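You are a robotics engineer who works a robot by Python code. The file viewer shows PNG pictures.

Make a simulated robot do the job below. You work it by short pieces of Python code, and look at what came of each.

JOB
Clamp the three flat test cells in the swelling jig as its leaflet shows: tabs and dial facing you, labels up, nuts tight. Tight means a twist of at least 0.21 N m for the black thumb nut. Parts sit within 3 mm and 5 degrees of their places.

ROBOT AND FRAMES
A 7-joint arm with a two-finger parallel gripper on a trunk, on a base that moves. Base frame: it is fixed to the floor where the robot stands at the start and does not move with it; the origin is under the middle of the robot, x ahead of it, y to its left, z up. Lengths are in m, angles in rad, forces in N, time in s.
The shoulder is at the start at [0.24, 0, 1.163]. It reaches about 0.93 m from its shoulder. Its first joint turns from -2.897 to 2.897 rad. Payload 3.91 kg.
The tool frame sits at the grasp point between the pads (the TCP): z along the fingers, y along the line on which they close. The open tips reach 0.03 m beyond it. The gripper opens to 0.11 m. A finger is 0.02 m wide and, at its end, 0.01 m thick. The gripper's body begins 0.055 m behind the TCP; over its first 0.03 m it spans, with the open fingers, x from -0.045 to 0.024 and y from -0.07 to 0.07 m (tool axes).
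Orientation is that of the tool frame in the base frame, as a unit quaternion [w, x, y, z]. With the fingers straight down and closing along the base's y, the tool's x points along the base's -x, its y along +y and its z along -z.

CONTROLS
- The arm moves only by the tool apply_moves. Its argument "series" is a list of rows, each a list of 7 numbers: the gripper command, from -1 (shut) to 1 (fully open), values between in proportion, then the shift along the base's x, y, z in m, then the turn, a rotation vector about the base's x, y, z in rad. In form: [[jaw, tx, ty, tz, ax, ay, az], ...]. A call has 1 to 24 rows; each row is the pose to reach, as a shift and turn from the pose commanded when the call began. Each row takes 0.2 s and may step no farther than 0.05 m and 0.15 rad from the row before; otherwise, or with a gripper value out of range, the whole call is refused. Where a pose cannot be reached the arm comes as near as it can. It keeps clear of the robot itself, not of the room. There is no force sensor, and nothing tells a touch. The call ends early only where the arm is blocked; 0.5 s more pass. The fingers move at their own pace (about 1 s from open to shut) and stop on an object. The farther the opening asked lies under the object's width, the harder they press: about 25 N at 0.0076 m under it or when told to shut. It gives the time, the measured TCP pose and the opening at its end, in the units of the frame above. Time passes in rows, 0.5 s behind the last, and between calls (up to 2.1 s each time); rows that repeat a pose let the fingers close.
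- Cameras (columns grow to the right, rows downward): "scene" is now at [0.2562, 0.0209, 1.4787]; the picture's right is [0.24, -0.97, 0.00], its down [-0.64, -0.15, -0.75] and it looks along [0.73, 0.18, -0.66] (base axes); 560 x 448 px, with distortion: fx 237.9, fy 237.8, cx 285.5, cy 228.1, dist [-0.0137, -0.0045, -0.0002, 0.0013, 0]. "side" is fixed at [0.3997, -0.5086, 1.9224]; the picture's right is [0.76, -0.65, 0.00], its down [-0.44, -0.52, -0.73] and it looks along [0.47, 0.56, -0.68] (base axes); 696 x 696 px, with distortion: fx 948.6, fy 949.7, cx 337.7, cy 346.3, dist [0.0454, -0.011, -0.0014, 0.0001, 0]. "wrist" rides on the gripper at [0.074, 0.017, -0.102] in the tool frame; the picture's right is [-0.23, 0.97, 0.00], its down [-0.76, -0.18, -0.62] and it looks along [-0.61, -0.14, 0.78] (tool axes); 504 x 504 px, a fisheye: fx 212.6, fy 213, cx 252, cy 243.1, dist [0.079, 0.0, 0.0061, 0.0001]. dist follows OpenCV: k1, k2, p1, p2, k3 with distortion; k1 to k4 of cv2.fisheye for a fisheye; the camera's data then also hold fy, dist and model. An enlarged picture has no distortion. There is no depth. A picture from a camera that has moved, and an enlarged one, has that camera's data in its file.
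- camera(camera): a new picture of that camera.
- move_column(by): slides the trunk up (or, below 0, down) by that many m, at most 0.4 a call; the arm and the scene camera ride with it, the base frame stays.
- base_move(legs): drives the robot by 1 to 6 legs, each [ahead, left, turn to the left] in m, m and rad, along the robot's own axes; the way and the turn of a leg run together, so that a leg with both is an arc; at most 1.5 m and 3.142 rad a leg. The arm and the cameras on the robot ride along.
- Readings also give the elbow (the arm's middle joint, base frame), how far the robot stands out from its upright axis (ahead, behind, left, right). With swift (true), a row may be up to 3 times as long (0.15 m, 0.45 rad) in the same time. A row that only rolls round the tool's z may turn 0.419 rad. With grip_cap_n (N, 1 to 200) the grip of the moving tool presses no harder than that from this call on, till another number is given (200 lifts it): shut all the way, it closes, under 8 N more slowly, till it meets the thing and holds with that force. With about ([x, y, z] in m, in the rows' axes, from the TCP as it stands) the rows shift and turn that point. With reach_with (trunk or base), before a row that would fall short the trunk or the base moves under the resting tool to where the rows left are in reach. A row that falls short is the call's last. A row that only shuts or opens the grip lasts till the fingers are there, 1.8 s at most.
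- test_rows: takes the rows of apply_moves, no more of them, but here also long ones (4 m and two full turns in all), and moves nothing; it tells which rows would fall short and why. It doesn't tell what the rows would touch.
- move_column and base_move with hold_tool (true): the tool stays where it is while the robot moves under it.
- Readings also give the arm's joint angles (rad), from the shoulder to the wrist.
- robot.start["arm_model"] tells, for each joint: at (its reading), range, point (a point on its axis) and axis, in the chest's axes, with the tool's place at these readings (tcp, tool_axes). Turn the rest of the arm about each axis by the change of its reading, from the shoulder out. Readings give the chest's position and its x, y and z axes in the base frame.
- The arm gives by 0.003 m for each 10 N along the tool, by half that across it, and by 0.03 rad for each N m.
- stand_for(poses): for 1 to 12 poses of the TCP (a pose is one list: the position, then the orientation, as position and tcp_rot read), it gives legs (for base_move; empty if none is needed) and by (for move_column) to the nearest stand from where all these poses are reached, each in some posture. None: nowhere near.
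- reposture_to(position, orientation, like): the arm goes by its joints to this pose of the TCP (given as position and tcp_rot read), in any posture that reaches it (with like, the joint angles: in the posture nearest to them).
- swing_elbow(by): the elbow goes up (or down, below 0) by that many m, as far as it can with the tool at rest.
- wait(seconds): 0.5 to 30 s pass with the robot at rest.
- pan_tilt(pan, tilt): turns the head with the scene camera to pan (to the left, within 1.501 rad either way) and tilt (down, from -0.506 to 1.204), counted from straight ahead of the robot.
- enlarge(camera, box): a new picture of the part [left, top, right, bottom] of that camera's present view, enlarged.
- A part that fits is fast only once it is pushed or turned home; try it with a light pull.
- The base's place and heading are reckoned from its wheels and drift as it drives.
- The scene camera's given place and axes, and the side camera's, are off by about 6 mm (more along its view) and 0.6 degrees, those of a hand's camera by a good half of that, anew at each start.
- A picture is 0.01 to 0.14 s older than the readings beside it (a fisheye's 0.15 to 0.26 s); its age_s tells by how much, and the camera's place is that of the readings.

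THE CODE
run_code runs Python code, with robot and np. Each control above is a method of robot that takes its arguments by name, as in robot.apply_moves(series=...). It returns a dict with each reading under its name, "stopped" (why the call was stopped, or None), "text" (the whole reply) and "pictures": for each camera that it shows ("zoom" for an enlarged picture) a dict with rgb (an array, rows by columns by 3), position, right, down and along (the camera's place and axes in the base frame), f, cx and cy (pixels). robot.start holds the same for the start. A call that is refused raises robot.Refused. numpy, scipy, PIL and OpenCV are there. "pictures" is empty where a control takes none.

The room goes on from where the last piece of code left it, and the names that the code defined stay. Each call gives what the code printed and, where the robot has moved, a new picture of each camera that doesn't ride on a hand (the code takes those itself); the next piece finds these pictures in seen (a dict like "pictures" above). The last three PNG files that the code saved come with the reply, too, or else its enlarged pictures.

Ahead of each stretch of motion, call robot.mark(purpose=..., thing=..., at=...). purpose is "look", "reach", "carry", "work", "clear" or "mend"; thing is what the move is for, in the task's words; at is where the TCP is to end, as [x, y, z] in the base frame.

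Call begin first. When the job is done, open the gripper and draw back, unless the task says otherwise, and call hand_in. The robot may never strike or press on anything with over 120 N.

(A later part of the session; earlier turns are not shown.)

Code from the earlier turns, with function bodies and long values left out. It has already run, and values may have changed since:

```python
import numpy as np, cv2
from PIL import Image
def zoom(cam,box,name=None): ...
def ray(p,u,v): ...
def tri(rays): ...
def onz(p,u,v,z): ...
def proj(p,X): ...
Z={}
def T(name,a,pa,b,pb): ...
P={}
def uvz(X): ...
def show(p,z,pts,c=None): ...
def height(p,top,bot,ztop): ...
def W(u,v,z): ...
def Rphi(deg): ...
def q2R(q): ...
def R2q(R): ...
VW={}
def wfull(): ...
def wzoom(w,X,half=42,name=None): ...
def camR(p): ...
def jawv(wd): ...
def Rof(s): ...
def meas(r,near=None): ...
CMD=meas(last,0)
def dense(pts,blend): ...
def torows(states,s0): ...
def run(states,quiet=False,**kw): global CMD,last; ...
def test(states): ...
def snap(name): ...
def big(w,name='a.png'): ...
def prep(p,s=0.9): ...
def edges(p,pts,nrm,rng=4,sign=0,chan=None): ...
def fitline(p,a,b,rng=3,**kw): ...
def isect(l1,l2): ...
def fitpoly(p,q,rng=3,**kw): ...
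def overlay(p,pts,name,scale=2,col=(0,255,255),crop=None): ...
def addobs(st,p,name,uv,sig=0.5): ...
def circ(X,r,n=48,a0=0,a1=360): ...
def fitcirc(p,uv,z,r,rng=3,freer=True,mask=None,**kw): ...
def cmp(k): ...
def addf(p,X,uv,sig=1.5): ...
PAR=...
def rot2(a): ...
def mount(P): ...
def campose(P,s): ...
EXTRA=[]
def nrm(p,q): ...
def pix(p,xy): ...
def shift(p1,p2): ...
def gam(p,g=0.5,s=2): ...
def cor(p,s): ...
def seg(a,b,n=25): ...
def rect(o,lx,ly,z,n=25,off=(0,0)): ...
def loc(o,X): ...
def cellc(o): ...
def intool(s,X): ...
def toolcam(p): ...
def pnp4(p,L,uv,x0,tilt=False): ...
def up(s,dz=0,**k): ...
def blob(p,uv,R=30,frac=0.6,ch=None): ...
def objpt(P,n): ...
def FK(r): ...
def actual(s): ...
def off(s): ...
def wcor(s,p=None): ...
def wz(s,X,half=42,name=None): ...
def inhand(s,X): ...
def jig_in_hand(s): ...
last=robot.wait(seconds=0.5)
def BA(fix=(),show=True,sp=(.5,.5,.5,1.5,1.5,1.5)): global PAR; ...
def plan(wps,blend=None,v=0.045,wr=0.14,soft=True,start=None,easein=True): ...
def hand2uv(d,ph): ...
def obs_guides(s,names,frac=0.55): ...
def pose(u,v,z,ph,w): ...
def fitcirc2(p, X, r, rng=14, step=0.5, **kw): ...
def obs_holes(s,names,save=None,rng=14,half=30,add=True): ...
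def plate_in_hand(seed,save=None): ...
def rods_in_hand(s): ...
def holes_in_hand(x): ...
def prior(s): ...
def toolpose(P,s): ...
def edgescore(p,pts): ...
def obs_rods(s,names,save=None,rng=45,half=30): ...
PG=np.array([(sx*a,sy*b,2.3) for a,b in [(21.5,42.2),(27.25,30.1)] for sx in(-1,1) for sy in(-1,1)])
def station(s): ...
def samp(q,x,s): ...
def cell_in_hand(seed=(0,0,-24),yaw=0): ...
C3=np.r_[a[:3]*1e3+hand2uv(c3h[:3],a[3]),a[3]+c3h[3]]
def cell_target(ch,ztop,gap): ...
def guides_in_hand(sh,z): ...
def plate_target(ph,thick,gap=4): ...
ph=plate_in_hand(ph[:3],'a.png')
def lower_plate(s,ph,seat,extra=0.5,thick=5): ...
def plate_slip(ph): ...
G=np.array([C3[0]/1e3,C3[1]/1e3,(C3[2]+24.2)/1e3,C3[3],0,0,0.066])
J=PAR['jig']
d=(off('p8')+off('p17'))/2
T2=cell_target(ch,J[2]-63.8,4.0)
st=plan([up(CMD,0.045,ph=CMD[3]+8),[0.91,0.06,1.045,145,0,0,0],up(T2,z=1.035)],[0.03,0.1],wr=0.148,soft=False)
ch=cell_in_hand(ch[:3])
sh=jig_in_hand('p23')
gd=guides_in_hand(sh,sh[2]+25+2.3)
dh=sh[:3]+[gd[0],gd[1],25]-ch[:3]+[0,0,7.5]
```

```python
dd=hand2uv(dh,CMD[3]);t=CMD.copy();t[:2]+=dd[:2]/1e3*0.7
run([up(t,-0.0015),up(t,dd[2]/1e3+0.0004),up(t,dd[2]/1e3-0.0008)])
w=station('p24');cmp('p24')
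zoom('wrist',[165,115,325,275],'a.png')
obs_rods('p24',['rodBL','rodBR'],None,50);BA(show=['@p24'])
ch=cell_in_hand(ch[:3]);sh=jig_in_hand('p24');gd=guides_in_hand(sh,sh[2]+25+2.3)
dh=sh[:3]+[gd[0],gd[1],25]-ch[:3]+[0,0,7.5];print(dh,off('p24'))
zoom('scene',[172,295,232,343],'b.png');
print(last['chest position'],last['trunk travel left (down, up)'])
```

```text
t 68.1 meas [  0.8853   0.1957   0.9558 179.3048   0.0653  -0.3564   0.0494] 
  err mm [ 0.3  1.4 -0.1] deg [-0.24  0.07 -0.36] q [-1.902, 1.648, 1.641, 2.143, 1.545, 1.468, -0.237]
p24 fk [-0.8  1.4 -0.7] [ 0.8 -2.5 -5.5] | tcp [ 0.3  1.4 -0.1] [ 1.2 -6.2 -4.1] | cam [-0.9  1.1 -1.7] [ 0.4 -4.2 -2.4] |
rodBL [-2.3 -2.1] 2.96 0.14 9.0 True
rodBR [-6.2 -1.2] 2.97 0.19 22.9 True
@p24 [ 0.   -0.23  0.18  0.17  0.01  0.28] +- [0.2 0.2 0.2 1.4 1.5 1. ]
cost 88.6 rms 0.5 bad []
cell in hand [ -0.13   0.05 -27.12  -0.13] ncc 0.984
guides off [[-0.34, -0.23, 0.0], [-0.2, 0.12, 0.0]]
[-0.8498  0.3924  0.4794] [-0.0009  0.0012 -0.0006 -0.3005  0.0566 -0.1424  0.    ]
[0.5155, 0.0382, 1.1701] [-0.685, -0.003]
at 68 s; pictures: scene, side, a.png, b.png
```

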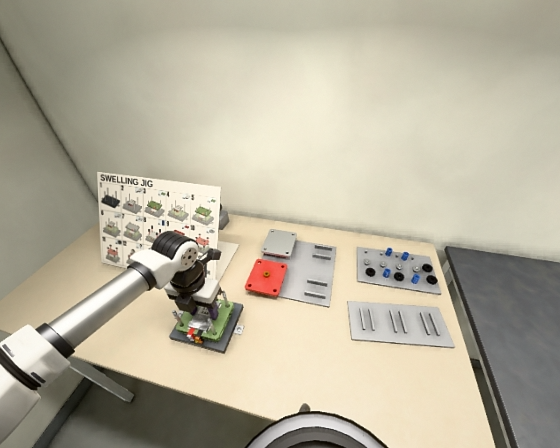

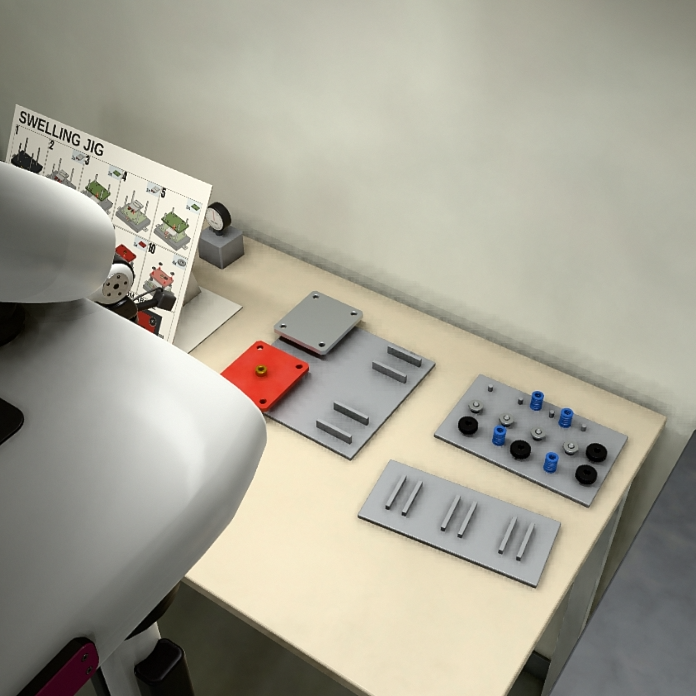

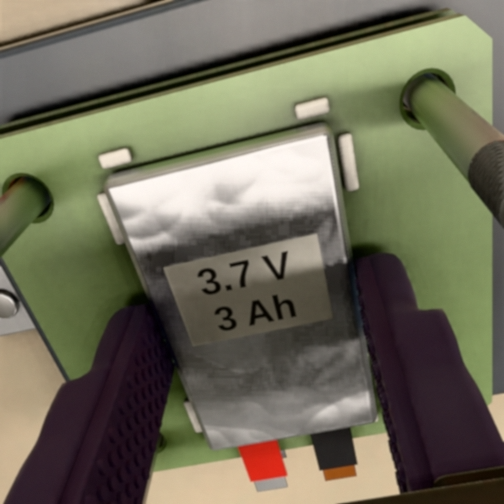

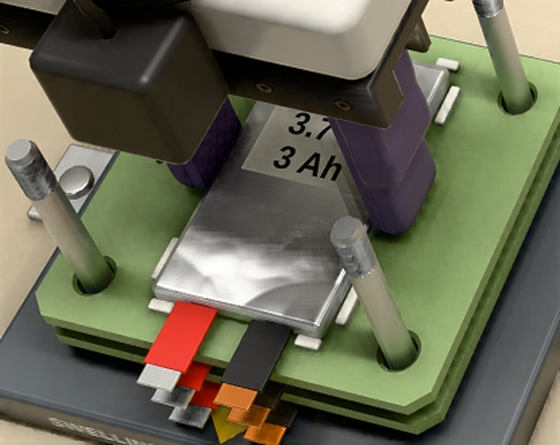

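```python
robot.mark(purpose='clear',thing='third test cell',at=W(CMD[0],CMD[1],1.0).tolist())
run([up(CMD,w=0.066)],quiet=True)
OFFS=np.array([-0.0001,0.0006,-0.0008,0,0,0,0])
g=PAR['gy'];G=pose(g[0],g[1],g[2]-7.5+30,180+g[3],0.11)
robot.mark(purpose='reach',thing='grey plate',at=W(*G[:3]).tolist())
st=plan([up(CMD,z=1.05,w=0.095),up(G,z=1.02,v=G[1]),up(G,0.02)],[0.04,0.06],soft=False)
st=st+plan([G],v=0.012,start=st[-1],easein=False)
print(len(st));run(st)
w=station('p25');cmp('p25');big(w)
obs_holes('p25',['gyFL','gyFR','gyBL','gyBR'],'c.png',25)
BA(show=['mount','gy','@p25'])
g=PAR['gy'];print(inhand('p25',W(*g[:3])/1e3),g[3]-actual('p25')[3],off('p25'))
zoom('scene',[165,290,240,350],'b.png');
```

```text
15
t 72.1 meas [  1.1959   0.0758   0.9337 178.9638  -0.0164  -0.1134   0.1096] 
  err mm [-0.3  0.8 -0.5] deg [-0.06 -0.02 -0.11] q [-0.951, 1.611, 1.709, 1.3, 1.494, 1.449, -0.337]
p25 fk [-1.   1.2 -0.7] [-0.5  0.4 -0.8] | tcp [-0.3  0.8 -0.5] [-0.3 -2.  -1. ] | cam [-0.3  1.2 -2. ] [-1.2 -1.3  0.6] |
gyFL [ 2.5 -8.1] 5.71 0.11 True
gyFR [-1.6 -7.5] 5.71 0.12 True
gyBL [ 6.8 -4.6] 5.7 0.08 True
gyBR [-1.1 -2. ] 5.7 0.14 True
mount [-3.26  3.23  4.04  1.47 -4.91 -3.23] +- [0.2 0.1 0.6 0.7 0.7 0.8]
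gy [1196.1    75.55  910.8    -1.01] +- [0.2 0.3 0.7 0.1]
@p25 [ 0.06  0.11  1.09  0.21 -0.41  0.16] +- [0.2 0.3 0.3 1.2 1.2 1.2]
cost 89.6 rms 0.49 bad []
[ -0.8578   0.6395 -23.4017] -179.98594953751822 [-0.0009  0.0012  0.     -0.0383 -0.021  -0.0012  0.    ]
at 72 s; pictures: scene, side, a.png, c.png, b.png
```

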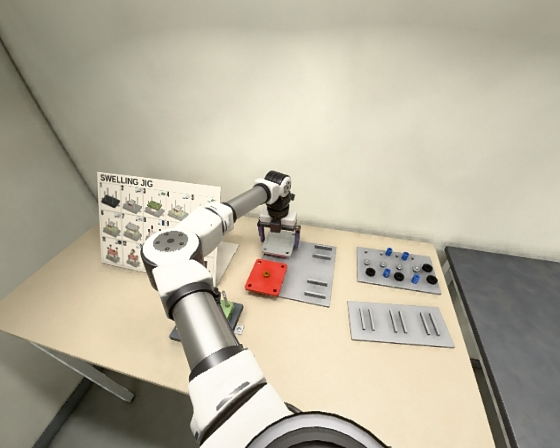

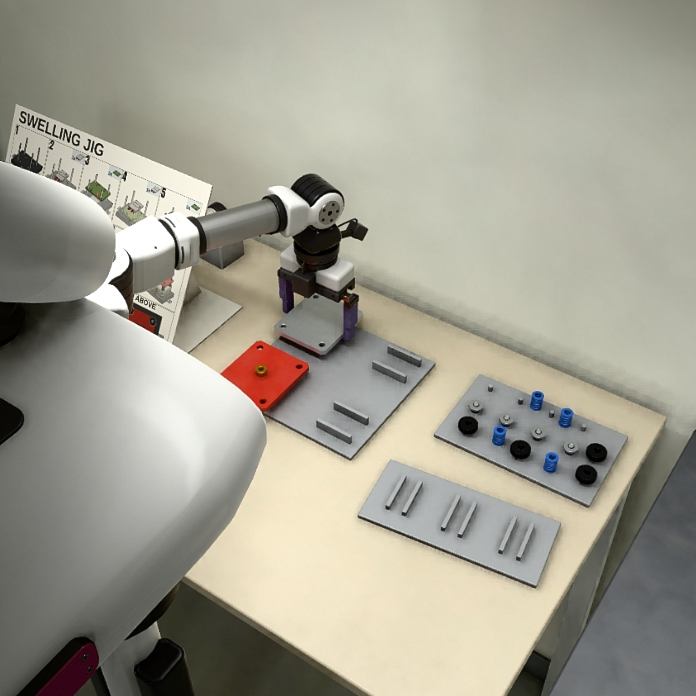

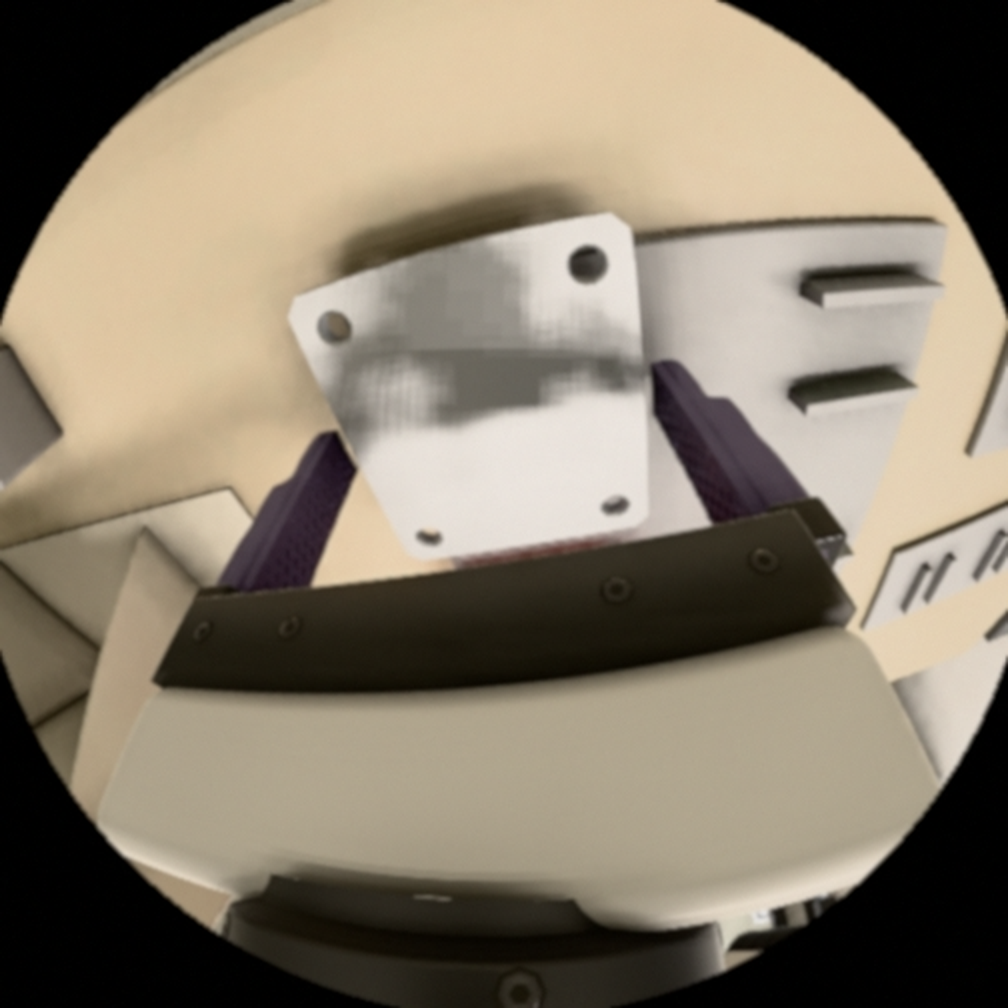

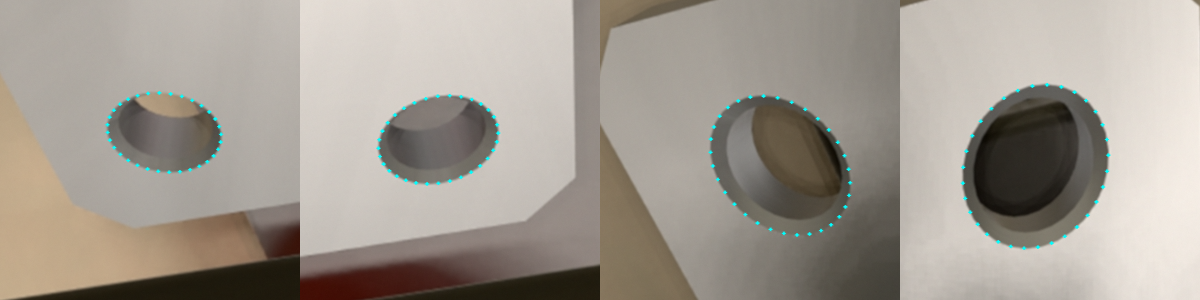

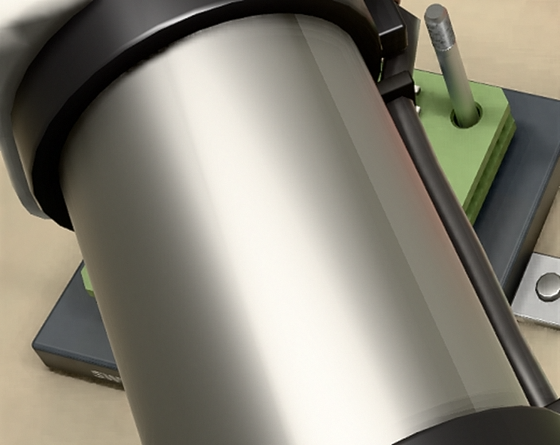

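```python
t=up(CMD,-0.0008,w=0.108);t[0]+=0.0006;t[1]-=0.0005
run([t,up(t,w=0)],grip_cap_n=40)
ph=plate_in_hand(np.array([0,0,-22.6]))
H=plate_target(ph,8,5.5);print(H)
robot.mark(purpose='carry',thing='grey plate',at=W(H[0],H[1],0.959).tolist())
st=plan([up(CMD,z=1.01),[0.98,0.095,1.055,125,0,0,0],up(H,0.028),H],[0.06,0.07,0.025])
print(len(st));run(st)
w=station('p26');cmp('p26')
ph=plate_in_hand(ph[:3],'a.png')
obs_holes('p26',['redFL','redBL'],None);BA(show=['@p26'])
print(rods_in_hand('p26')-holes_in_hand(ph),off('p26'))
X=objpt(PAR,'rodFR');p=wz('p26',X,30);overlay(p,proj(cor(p,'p26'),circ(X,0.00295,32)),'c.png')
zoom('scene',[150,265,250,345],'b.png');
```

```text
t 73.4 meas [  1.1965   0.075    0.9318 178.9638  -0.0164  -0.1134   0.1018] 
  err mm [-0.3  0.5 -1.6] deg [-0.06 -0.02 -0.11] q [-0.949, 1.609, 1.709, 1.297, 1.494, 1.447, -0.337]
plate in hand [ -0.27   0.04 -21.2    0.02  -0.09  -0.12] res 0.13
[ 0.8848  0.1948  1.0216 88.9526  0.      0.      0.    ]
15
t 76.7 meas [ 0.8855  0.1957  1.0199 89.1415 -0.1833 -0.1375  0.1018] 
  err mm [ 0.7  0.9 -1.7] deg [ 0.19 -0.18 -0.14] q [-1.899, 1.616, 1.433, 2.128, 1.456, 1.662, 1.337]
p26 fk [-0.4  0.2 -1.3] [-3.4 -0.8  1. ] | tcp [ 0.7  0.9 -1.7] [-3.2 -2.4  3.3] | cam [-0.7  2.1 -1.9] [-3.  -1.6  4.5] |
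plate in hand [ -0.26   0.04 -21.15   0.    -0.02  -0.08] res 0.11
redFL [-1.8 -2.7] 5.74 0.08 True
redBL [-1.7 -1.5] 5.76 0.1 True
@p26 [-0.08  0.31 -0.06  0.22  0.09  0.08] +- [0.4 0.3 0.6 1.5 1.4 1.2]
cost 89.8 rms 0.49 bad []
[[  0.0474  -0.666  -13.9489]
 [  0.2446  -0.6657 -14.0333]
 [  0.2439  -0.4325 -13.8794]
 [  0.0467  -0.4328 -13.795 ]] [-0.0004  0.0005 -0.0017  0.0641 -0.1789 -0.0435  0.    ]
at 77 s; pictures: scene, side, a.png, c.png, b.png
```

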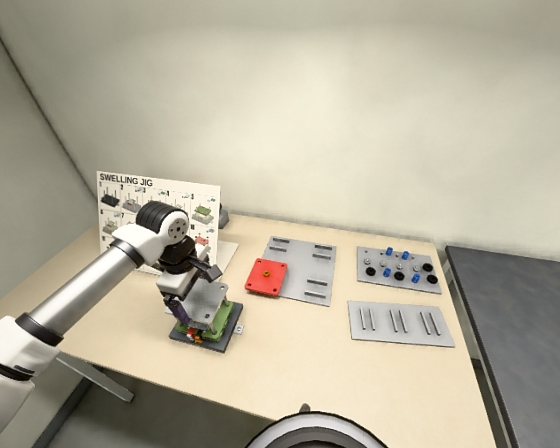

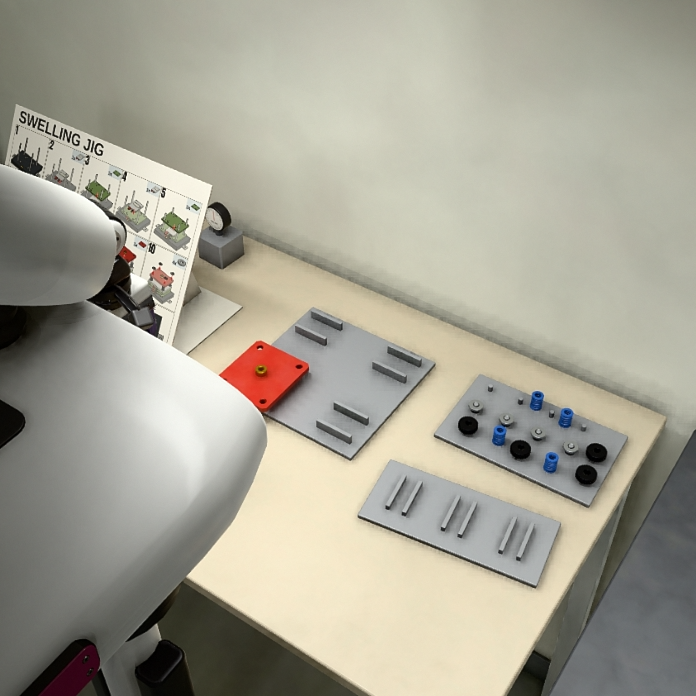

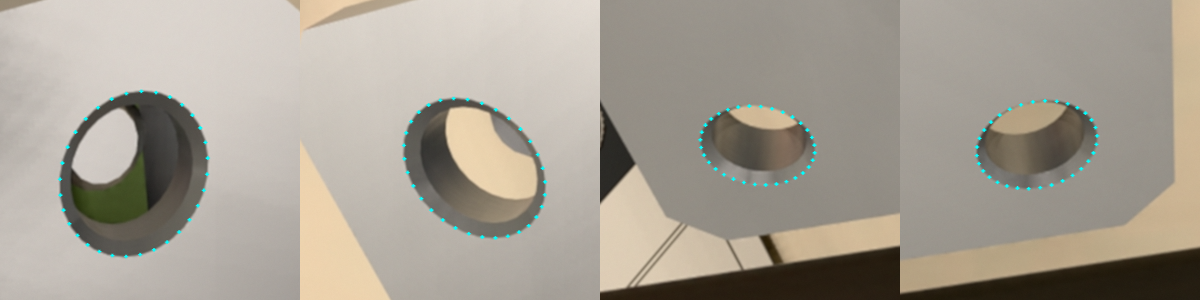

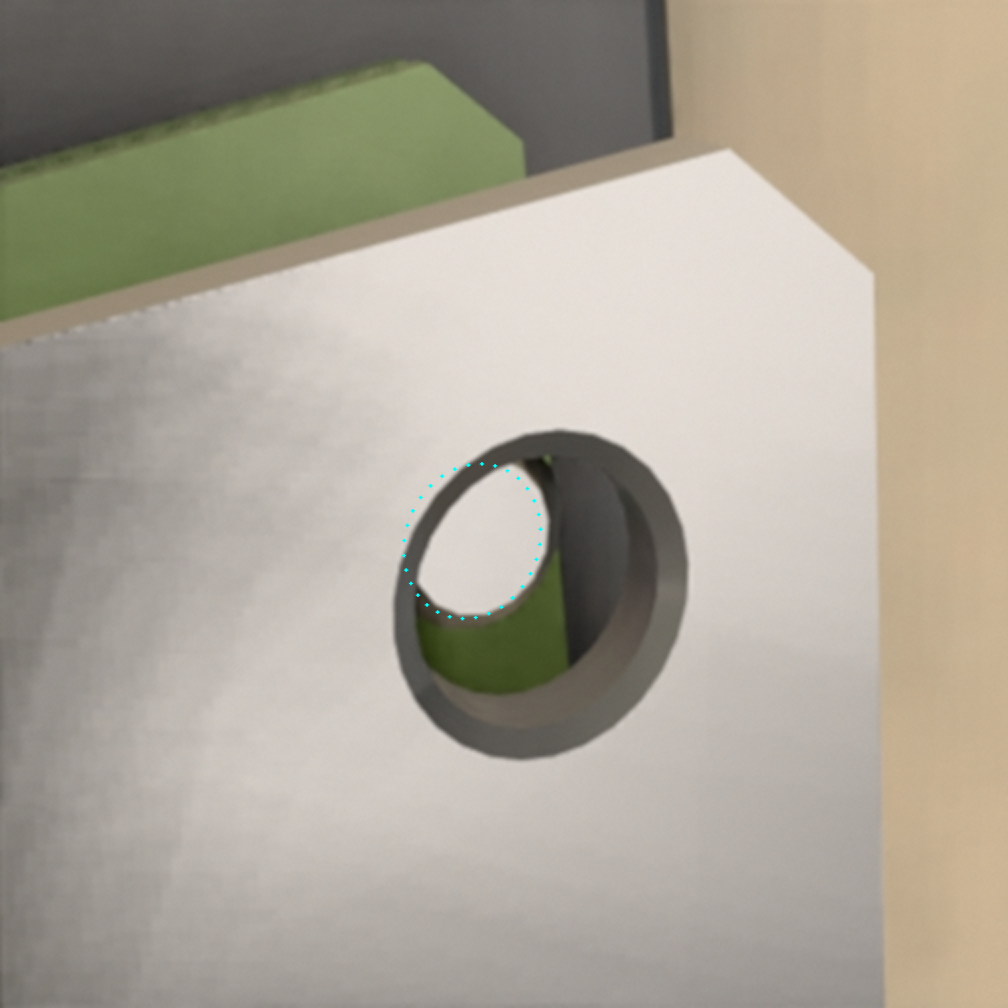

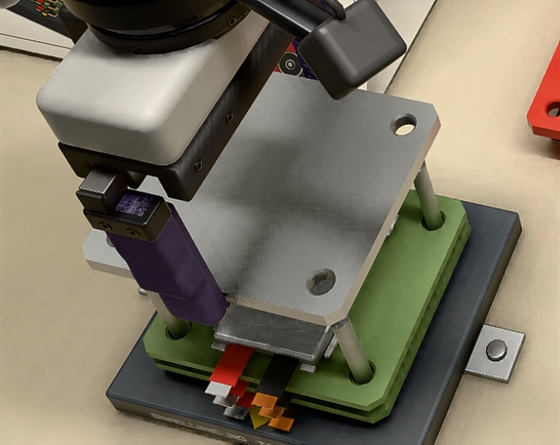

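```python
addobs('p26',p,'rodFR',proj(cor(p,'p26'),X)[0]+[4,-2.5],1.5);BA(show=['@p26'])
def lower_plate(s,ph,seat,extra=0.5):
    d=(rods_in_hand(s)-holes_in_hand(ph));dd=hand2uv(d.mean(0),CMD[3])
    hh=holes_in_hand(ph)[:,:2]-ph[:2];dy=np.degrees(np.sum(hh[:,0]*d[:,1]-hh[:,1]*d[:,0])/np.sum(hh**2))
    t=CMD.copy();t[:2]+=dd[:2]/1e3;t[3]+=dy;print(dd,dy)
    e=up(t,(dd[2]-seat-extra)/1e3)
    st=[up(t,-0.003),up(t,-0.007),up(t,-0.011),up(t,-0.017)]
    st+=plan([up(e,0.005)],v=0.014,soft=False,start=st[-1],easein=False)+[up(e,0.001),e]
    return st
run(lower_plate('p26',ph,49.0))
w=station('p27');cmp('p27')
obs_rods('p27',['rodFR','rodBR'],'c.png',50);BA(show=['@p27'])
zoom('wrist',[130,90,340,300],'a.png')
zoom('scene',[165,285,235,341],'b.png');
print(rods_in_hand('p27')-holes_in_hand(ph),off('p27'))
```

```text
@p26 [ 0.16  0.49 -0.34  0.05  0.13 -0.43] +- [0.2 0.2 0.4 1.4 1.3 0.9]
cost 90.3 rms 0.49 bad []
[  0.2375   0.0395 -13.6624] 0.17877289616072817
t 78.9 meas [ 0.8848  0.1935  0.9569 89.1415 -0.1604  0.0229  0.1018] 
  err mm [-0.2 -1.4 -1.5] deg [ 0.01 -0.16  0.02] q [-1.904, 1.525, 1.567, 2.14, 1.604, 1.597, 1.335]
p27 fk [-0.2  0.4 -0.6] [-3.6 -0.9  2. ] | tcp [-0.2 -1.4 -1.5] [-2.8  0.4  0.2] | cam [ 0.4  1.4 -1.7] [-4.8 -0.8  2.2] |
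rodFR [ -4.1 -10.9] 2.93 0.28 13.2 True
rodBR [ 7.8 -8.2] 2.92 0.13 12.7 True
@p27 [ 0.06  0.14  0.92 -0.23  0.34 -1.19] +- [0.2 0.2 0.2 1.5 1.4 1. ]
cost 91.4 rms 0.49 bad []
[[-0.1537 -0.0332 47.8254]
 [-0.1596 -0.0332 47.7568]
 [-0.1602 -0.0405 47.9634]
 [-0.1542 -0.0405 48.0321]] [-0.0001  0.0005 -0.0004  0.0469 -0.2123 -0.0312  0.    ]
at 79 s; pictures: scene, side, c.png, a.png, b.png
```

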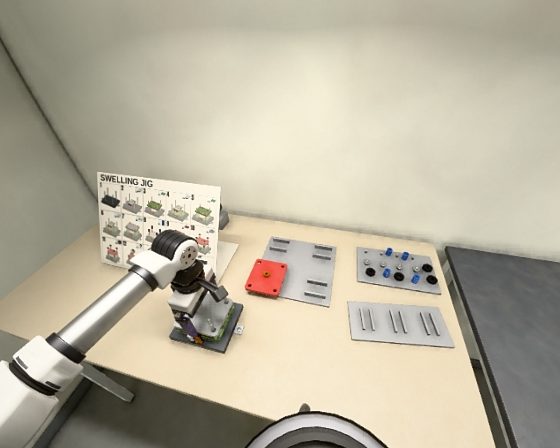

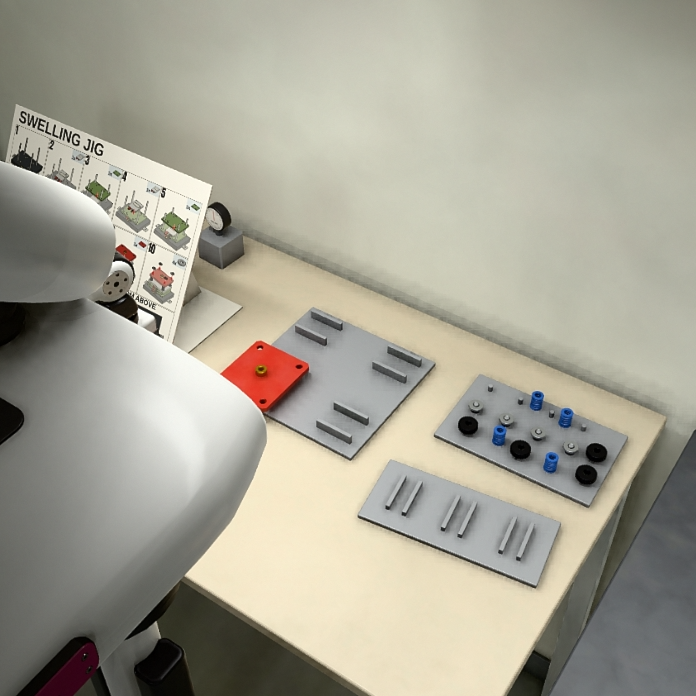

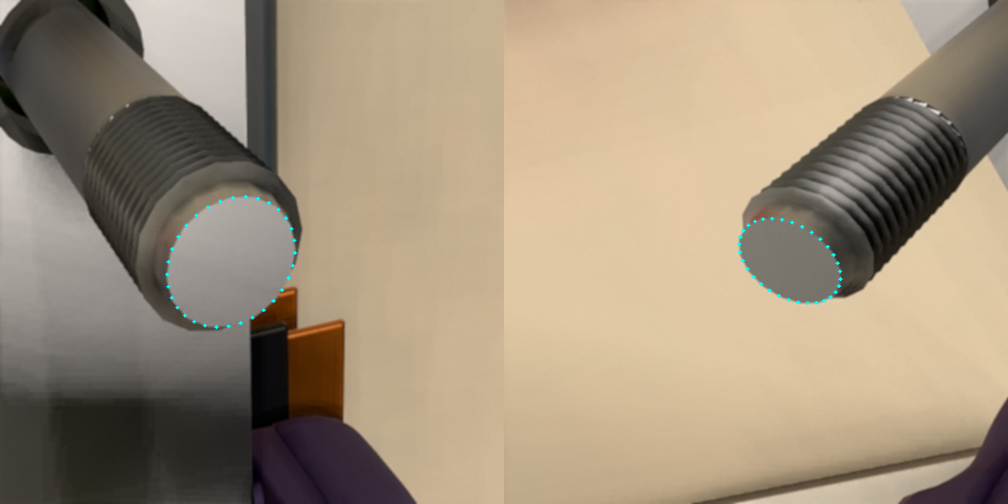

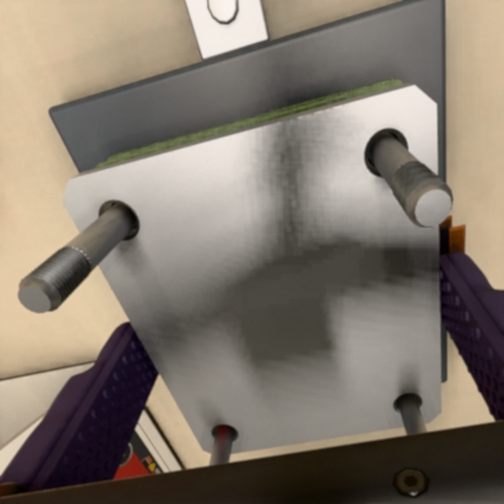

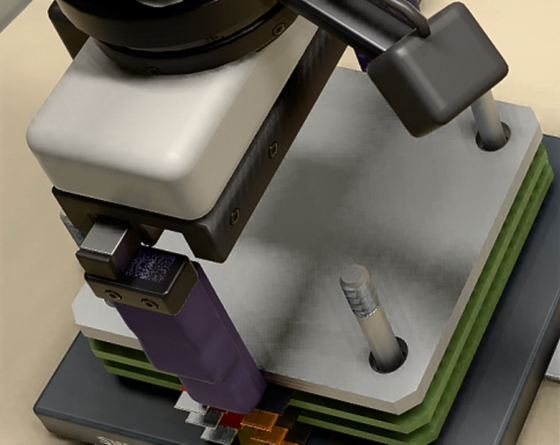

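```python
Z['sd_t1']=zoom('side',[445,365,561,481]);Z['sd_t2']=zoom('side',[510,390,626,506],'a.png')
for k in ['s1','s2','s3','s4','w1','w2','w3','w4','n1','n2','n3','n4']:
    X=uvz(P[k])*1e3;PAR[k]=X+[6,-3,-3]
seeds={('side','sd_t1'):{'s1':(330,391),'s3':(557,181),'s2':(642,551),'w1':(186,235),'w2':(370,316),'w3':(560,399),'n1':(140,347),'n2':(455,491)},
('sc2','sc2_tr'):{'s1':(224,228),'s2':(396,264),'s3':(235,105),'s4':(331,130),'w1':(103,174),'w2':(198,187),'w3':(294,202),'w4':(393,215),'n1':(125,232),'n2':(293,258),'n3':(488,276),'n4':(460,208)}}
RAD={'s':0.009,'w':0.0105,'n':0.0148}
ims=[]
for (st,key),d in seeds.items():
    p=Z[key];q=cor(p,st);al=[]
    for n,uv in d.items():
        X=onz(q,*uv,PAR[n][2]/1e3)
        c,rr,e,pts=fitcirc2(q,X,RAD[n[0]],3);print(st,n,np.round(c-uv,1),round(rr*1e3,2),round(e,2));al+=list(pts)
    ims.append(overlay(p,al,None,col=(255,0,0)))
Image.fromarray(ims[0]).save('b.png');Image.fromarray(ims[1]).save('c.png')
```

```text
side s1 [ 0.8 -0.3] 8.94 0.15
side s3 [0.  0.1] 8.94 0.14
side s2 [-0.   0.1] 8.92 0.15
side w1 [0.1 1.8] 10.32 0.12
side w2 [-0.3  3.9] 10.58 0.0
side w3 [-0.9  3.7] 10.64 0.06
side n1 [-0.2  3.6] 14.41 0.04
side n2 [-1.   4.2] 14.41 0.09
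sc2 s1 [ 0.2 -0.3] 8.87 0.17
sc2 s2 [ 0.  -1.3] 8.9 0.1
sc2 s3 [1.  0.2] 8.91 0.15
sc2 s4 [ 1.2 -0.5] 8.87 0.14
sc2 w1 [-0.8 -0.7] 10.84 0.23
sc2 w2 [-1.5 -0. ] 10.75 0.15
sc2 w3 [-0.6 -0.8] 10.75 0.15
sc2 w4 [-0.4  0.4] 10.9 0.14
sc2 n1 [-0.3 -0.2] 14.3 0.08
sc2 n2 [-0.6  0.8] 14.29 0.07
sc2 n3 [-0.5  1.1] 14.23 0.07
sc2 n4 [-0.1  0.6] 14.22 0.09
at 79 s; pictures: a.png, b.png, c.png
```

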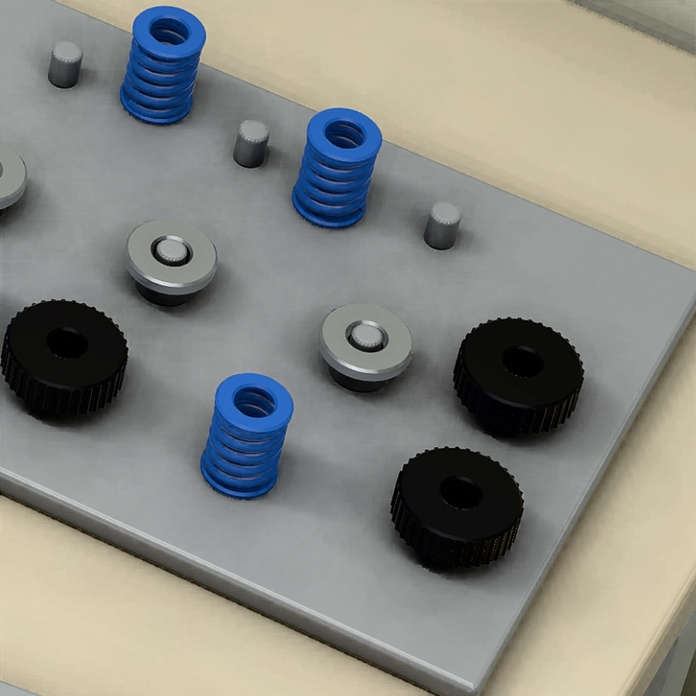

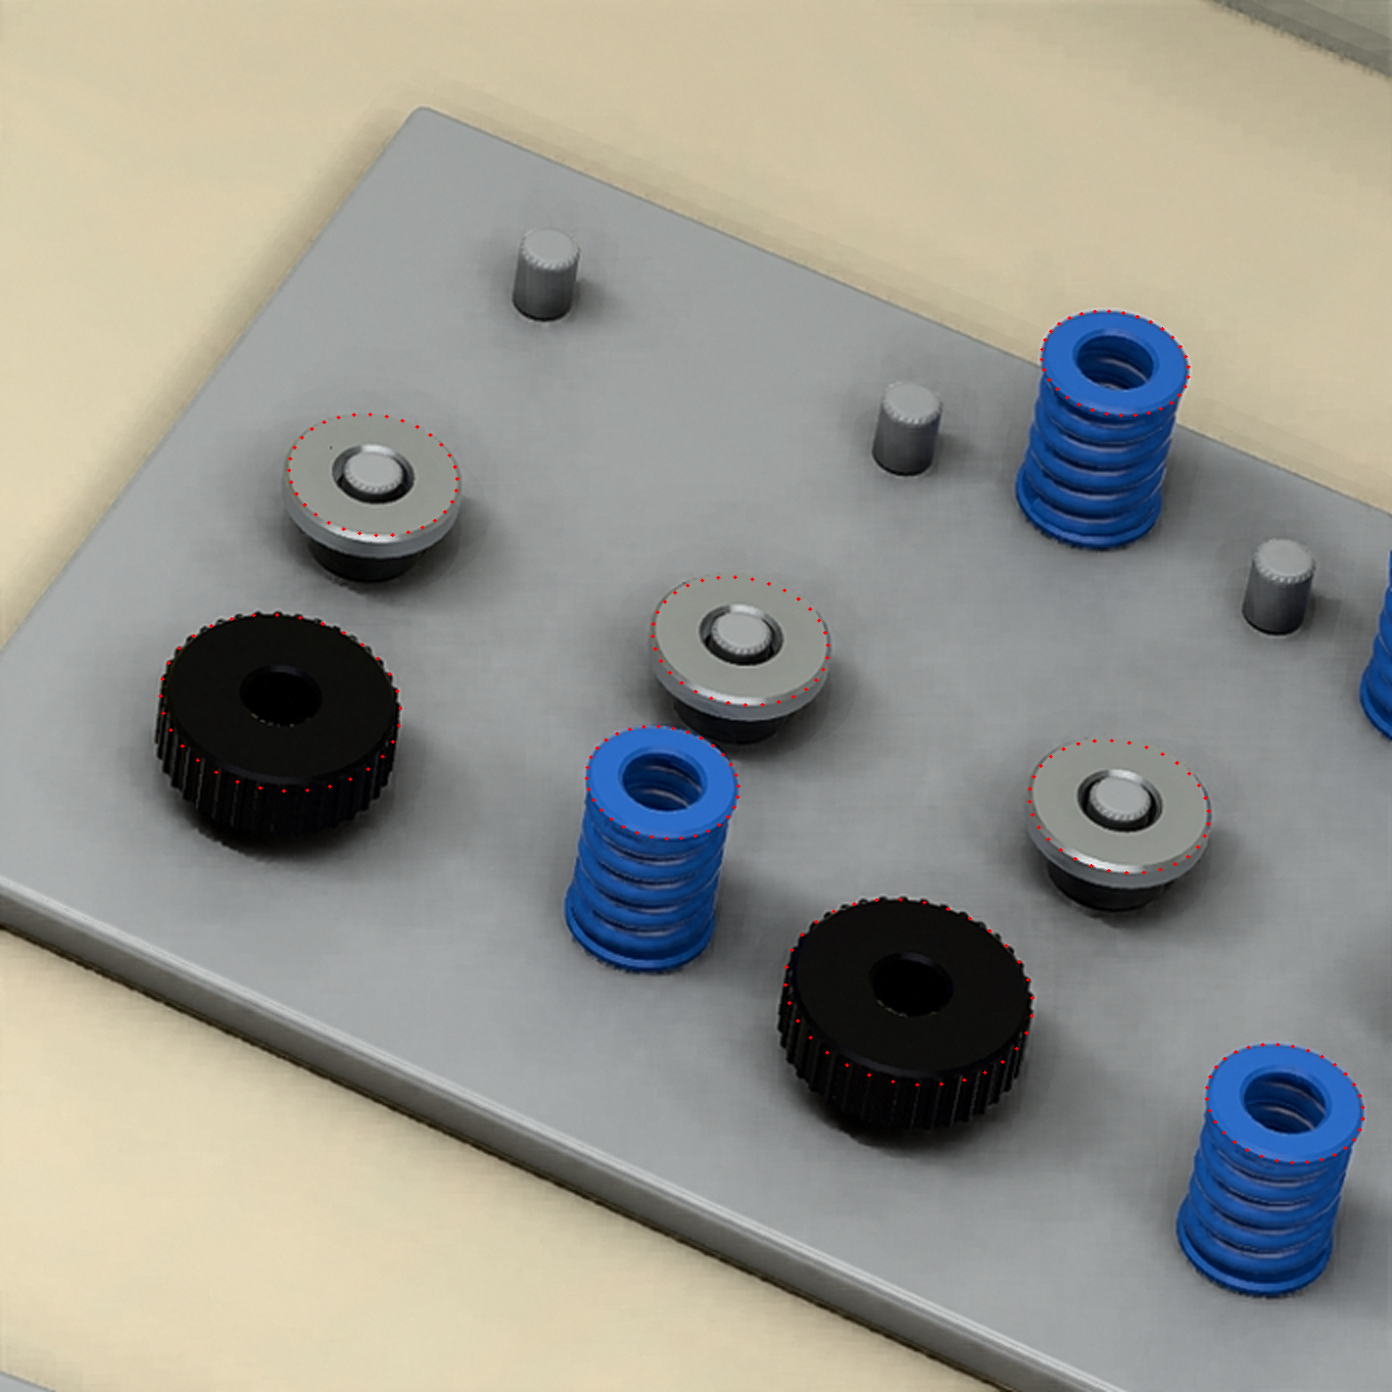

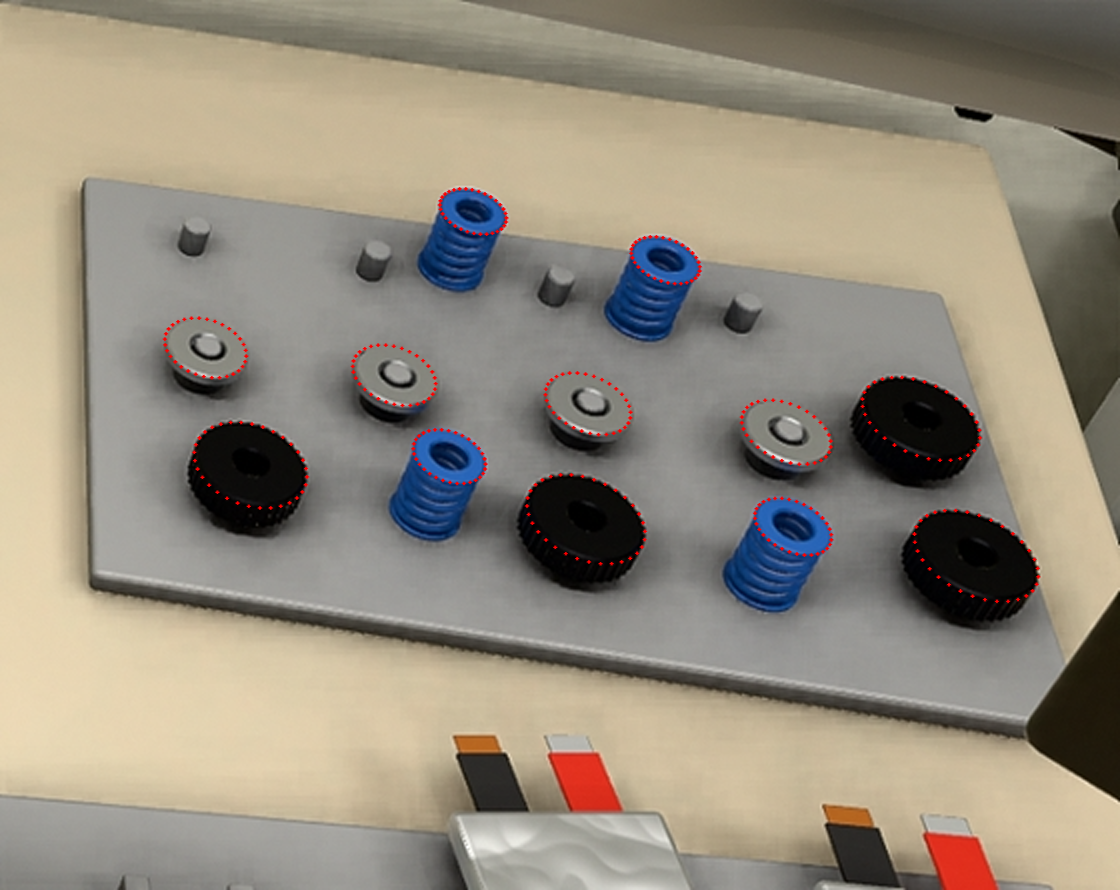

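```python
seeds[('side','sd_t2')]={'s4':(344,134),'s2':(255,401),'w3':(171,249),'w4':(366,336),'n2':(66,342),'n3':(461,491),'n4':(522,360)}
for (st,key),d in seeds.items():
    p=Z[key];q=cor(p,st)
    for n,uv in d.items():
        if n[0]=='s': c=fitcirc2(q,onz(q,*uv,PAR[n][2]/1e3),0.009,3)[0];sg=0.7
        else: c=np.array(uv)-0.3;sg=1.2
        addobs(st,p,n,c,sg)
for n,uv in {'w1':(100,291),'w2':(356,237),'s1':(349,401),'n1':(88,433),'n2':(463,367)}.items(): addobs('p19',VW['p19']['w'],n,uv,1.5)
for n,uv in {'w1':(209,394),'w2':(152,319),'s1':(176,306)}.items(): addobs('p2',VW['p2']['c2'],n,uv,1.5)
def samez(P): return np.concatenate([np.diff([P[k+str(i)][2] for i in range(1,5)])/0.3 for k in 'swn'])
EXTRA[:]=[samez]
SM=['s1','s2','s3','s4','w1','w2','w3','w4','n1','n2','n3','n4']
BA(show=SM+['@side','mount'])
q=cor(Z['sd_t1'],'side')
print('spring h',height(q,(330,391),(320,456),PAR['s1'][2]/1e3))
al=[]
for n,rs in [('s1',[(9,0),(4.8,0),(9,-24)]),('n1',[(15,-1),(15,-10),(4.8,0),(8,-17)]),('w1',[(11,-0.7),(11,-4),(5,0),(7,-12)])]:
    for r_,dz in rs: al+=list(proj(q,circ(objpt(PAR,n)+[0,0,dz/1e3],r_/1e3,24)))
im=overlay(q,al,None,3,(255,0,0));Image.fromarray((255*(im[550:1550,150:1250]/255.)**0.6).astype(np.uint8)).save('a.png')
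```

```text
mount [-3.33  3.23  4.14  1.57 -4.82 -3.24] +- [0.2 0.1 0.6 0.6 0.7 0.8]
@side [  1.64   5.93   0.41  -1.49   2.63 -12.05] +- [1.1 1.  1.2 0.8 0.7 0.8]
s1 [1142.61 -276.39  910.68] +- [0.4 0.3 0.7]
s2 [1137.38 -358.82  910.67] +- [0.5 0.3 0.7]
s3 [1236.13 -291.5   910.64] +- [0.5 0.4 0.7]
s4 [1227.86 -341.68  910.62] +- [0.6 0.4 0.8]
w1 [1179.99 -219.18  898.13] +- [0.4 0.4 0.7]
w2 [1180.48 -269.24  898.14] +- [0.4 0.4 0.7]
w3 [1181.62 -319.33  898.1 ] +- [0.5 0.4 0.7]
w4 [1182.09 -369.4   898.08] +- [0.6 0.4 0.8]
n1 [1137.91 -228.46  901.18] +- [0.4 0.3 0.7]
n2 [1138.3  -311.98  901.14] +- [0.4 0.3 0.7]
n3 [1147.39 -407.44  901.15] +- [0.6 0.4 0.7]
n4 [1192.56 -403.68  901.14] +- [0.6 0.4 0.8]
cost 100.4 rms 0.49 bad []
spring h 0.023190092913216276
at 79 s; pictures: a.png
```

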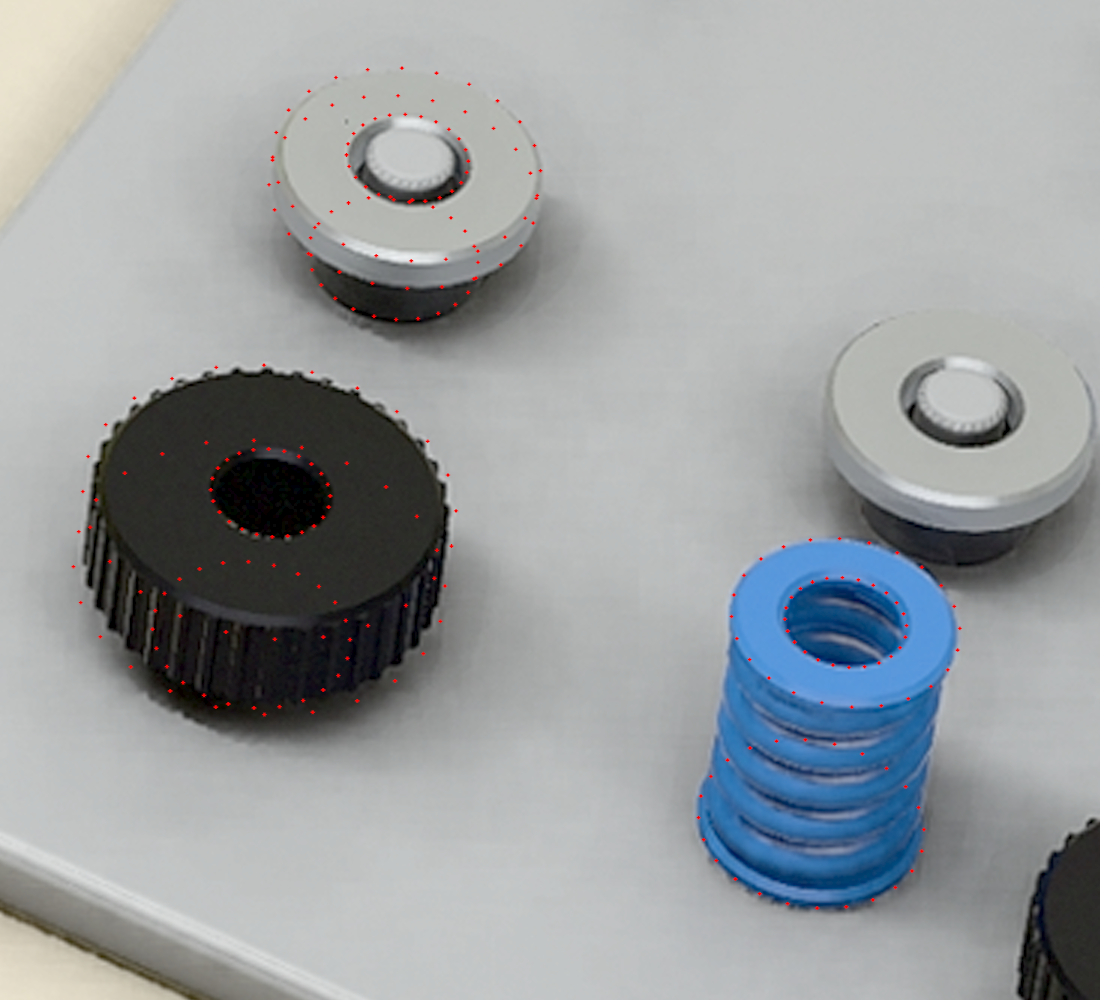

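```python
robot.mark(purpose='clear',thing='grey plate',at=W(CMD[0],CMD[1],1.03).tolist())
t=up(CMD,-0.0007)
run([t,up(t,w=0.11)],quiet=True)
OFFS=np.array([0.0000,0.0006,-0.0010,0,0,0,0])
def reach(G,zclear,thing,zmid=1.0,wmid=None,slow=0.018):
    robot.mark(purpose='reach',thing=thing,at=W(*G[:3]).tolist())
    st=plan([up(CMD,z=zclear,w=CMD[6] if wmid is None else wmid),up(G,z=zmid),up(G,slow)],[0.035,0.06],soft=False)
    st=st+plan([G],v=0.012,start=st[-1],easein=False)
    print('rows',len(st));run(st)
x=PAR['s1'];G=pose(x[0],x[1],x[2]+18,89.2,0.034)
reach(G,1.05,'first spring')
w=station('p28');cmp('p28');big(w)
def ring_in_hand(seed,r,rng=25,save=None,free=True):
    wt=toolcam(wfull());X=np.array(seed[:3])/1e3;p=wzoom(wt,X,34);q=toolcam(p)
    c,rr,e,pts=fitcirc2(q,X,r/1e3,rng,cap=25);c,rr,e,pts=fitcirc(q,c,X[2],rr,3)
    o,dv=ray(q,*c);Xz=onz(q,*c,X[2]);Xs=o+(Xz-o)*(r/1e3)/rr
    if save: overlay(p,pts,save,1.5,(255,0,0))
    print('ring: at seed z',np.round(Xz*1e3,2),'r',round(rr*1e3,2),'by size',np.round(Xs*1e3,2),'fit',round(e,2));return Xz*1e3,Xs*1e3
ring_in_hand(inhand('p28',objpt(PAR,'s1')),8.92,save='c.png');print(inhand('p28',objpt(PAR,'s1')))
Z['sc_stack']=zoom('scene',[165,285,240,345],'b.png');
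```

```text
rows 19
t 83.6 meas [ 1.1429 -0.2778  0.9292 89.4628  0.0914  0.069   0.0335] 
  err mm [ 0.3 -0.8 -0.5] deg [0.26 0.09 0.07] q [-0.466, 1.595, 1.682, 1.546, 1.545, 1.463, 0.489]
p28 fk [-0.2  0.4 -1.2] [ 2.9 -0.   5. ] | tcp [ 0.3 -0.8 -0.5] [1.6 1.2 4.6] | cam [ 0.3  1.  -1.3] [ 1.9 -0.2  5. ] |
ring: at seed z [  0.51   0.55 -17.99] r 9.02 by size [ -0.25   0.76 -16.76] fit 0.15
[  0.1415  -0.1981 -17.9929]
at 84 s; pictures: scene, side, a.png, c.png, b.png
```

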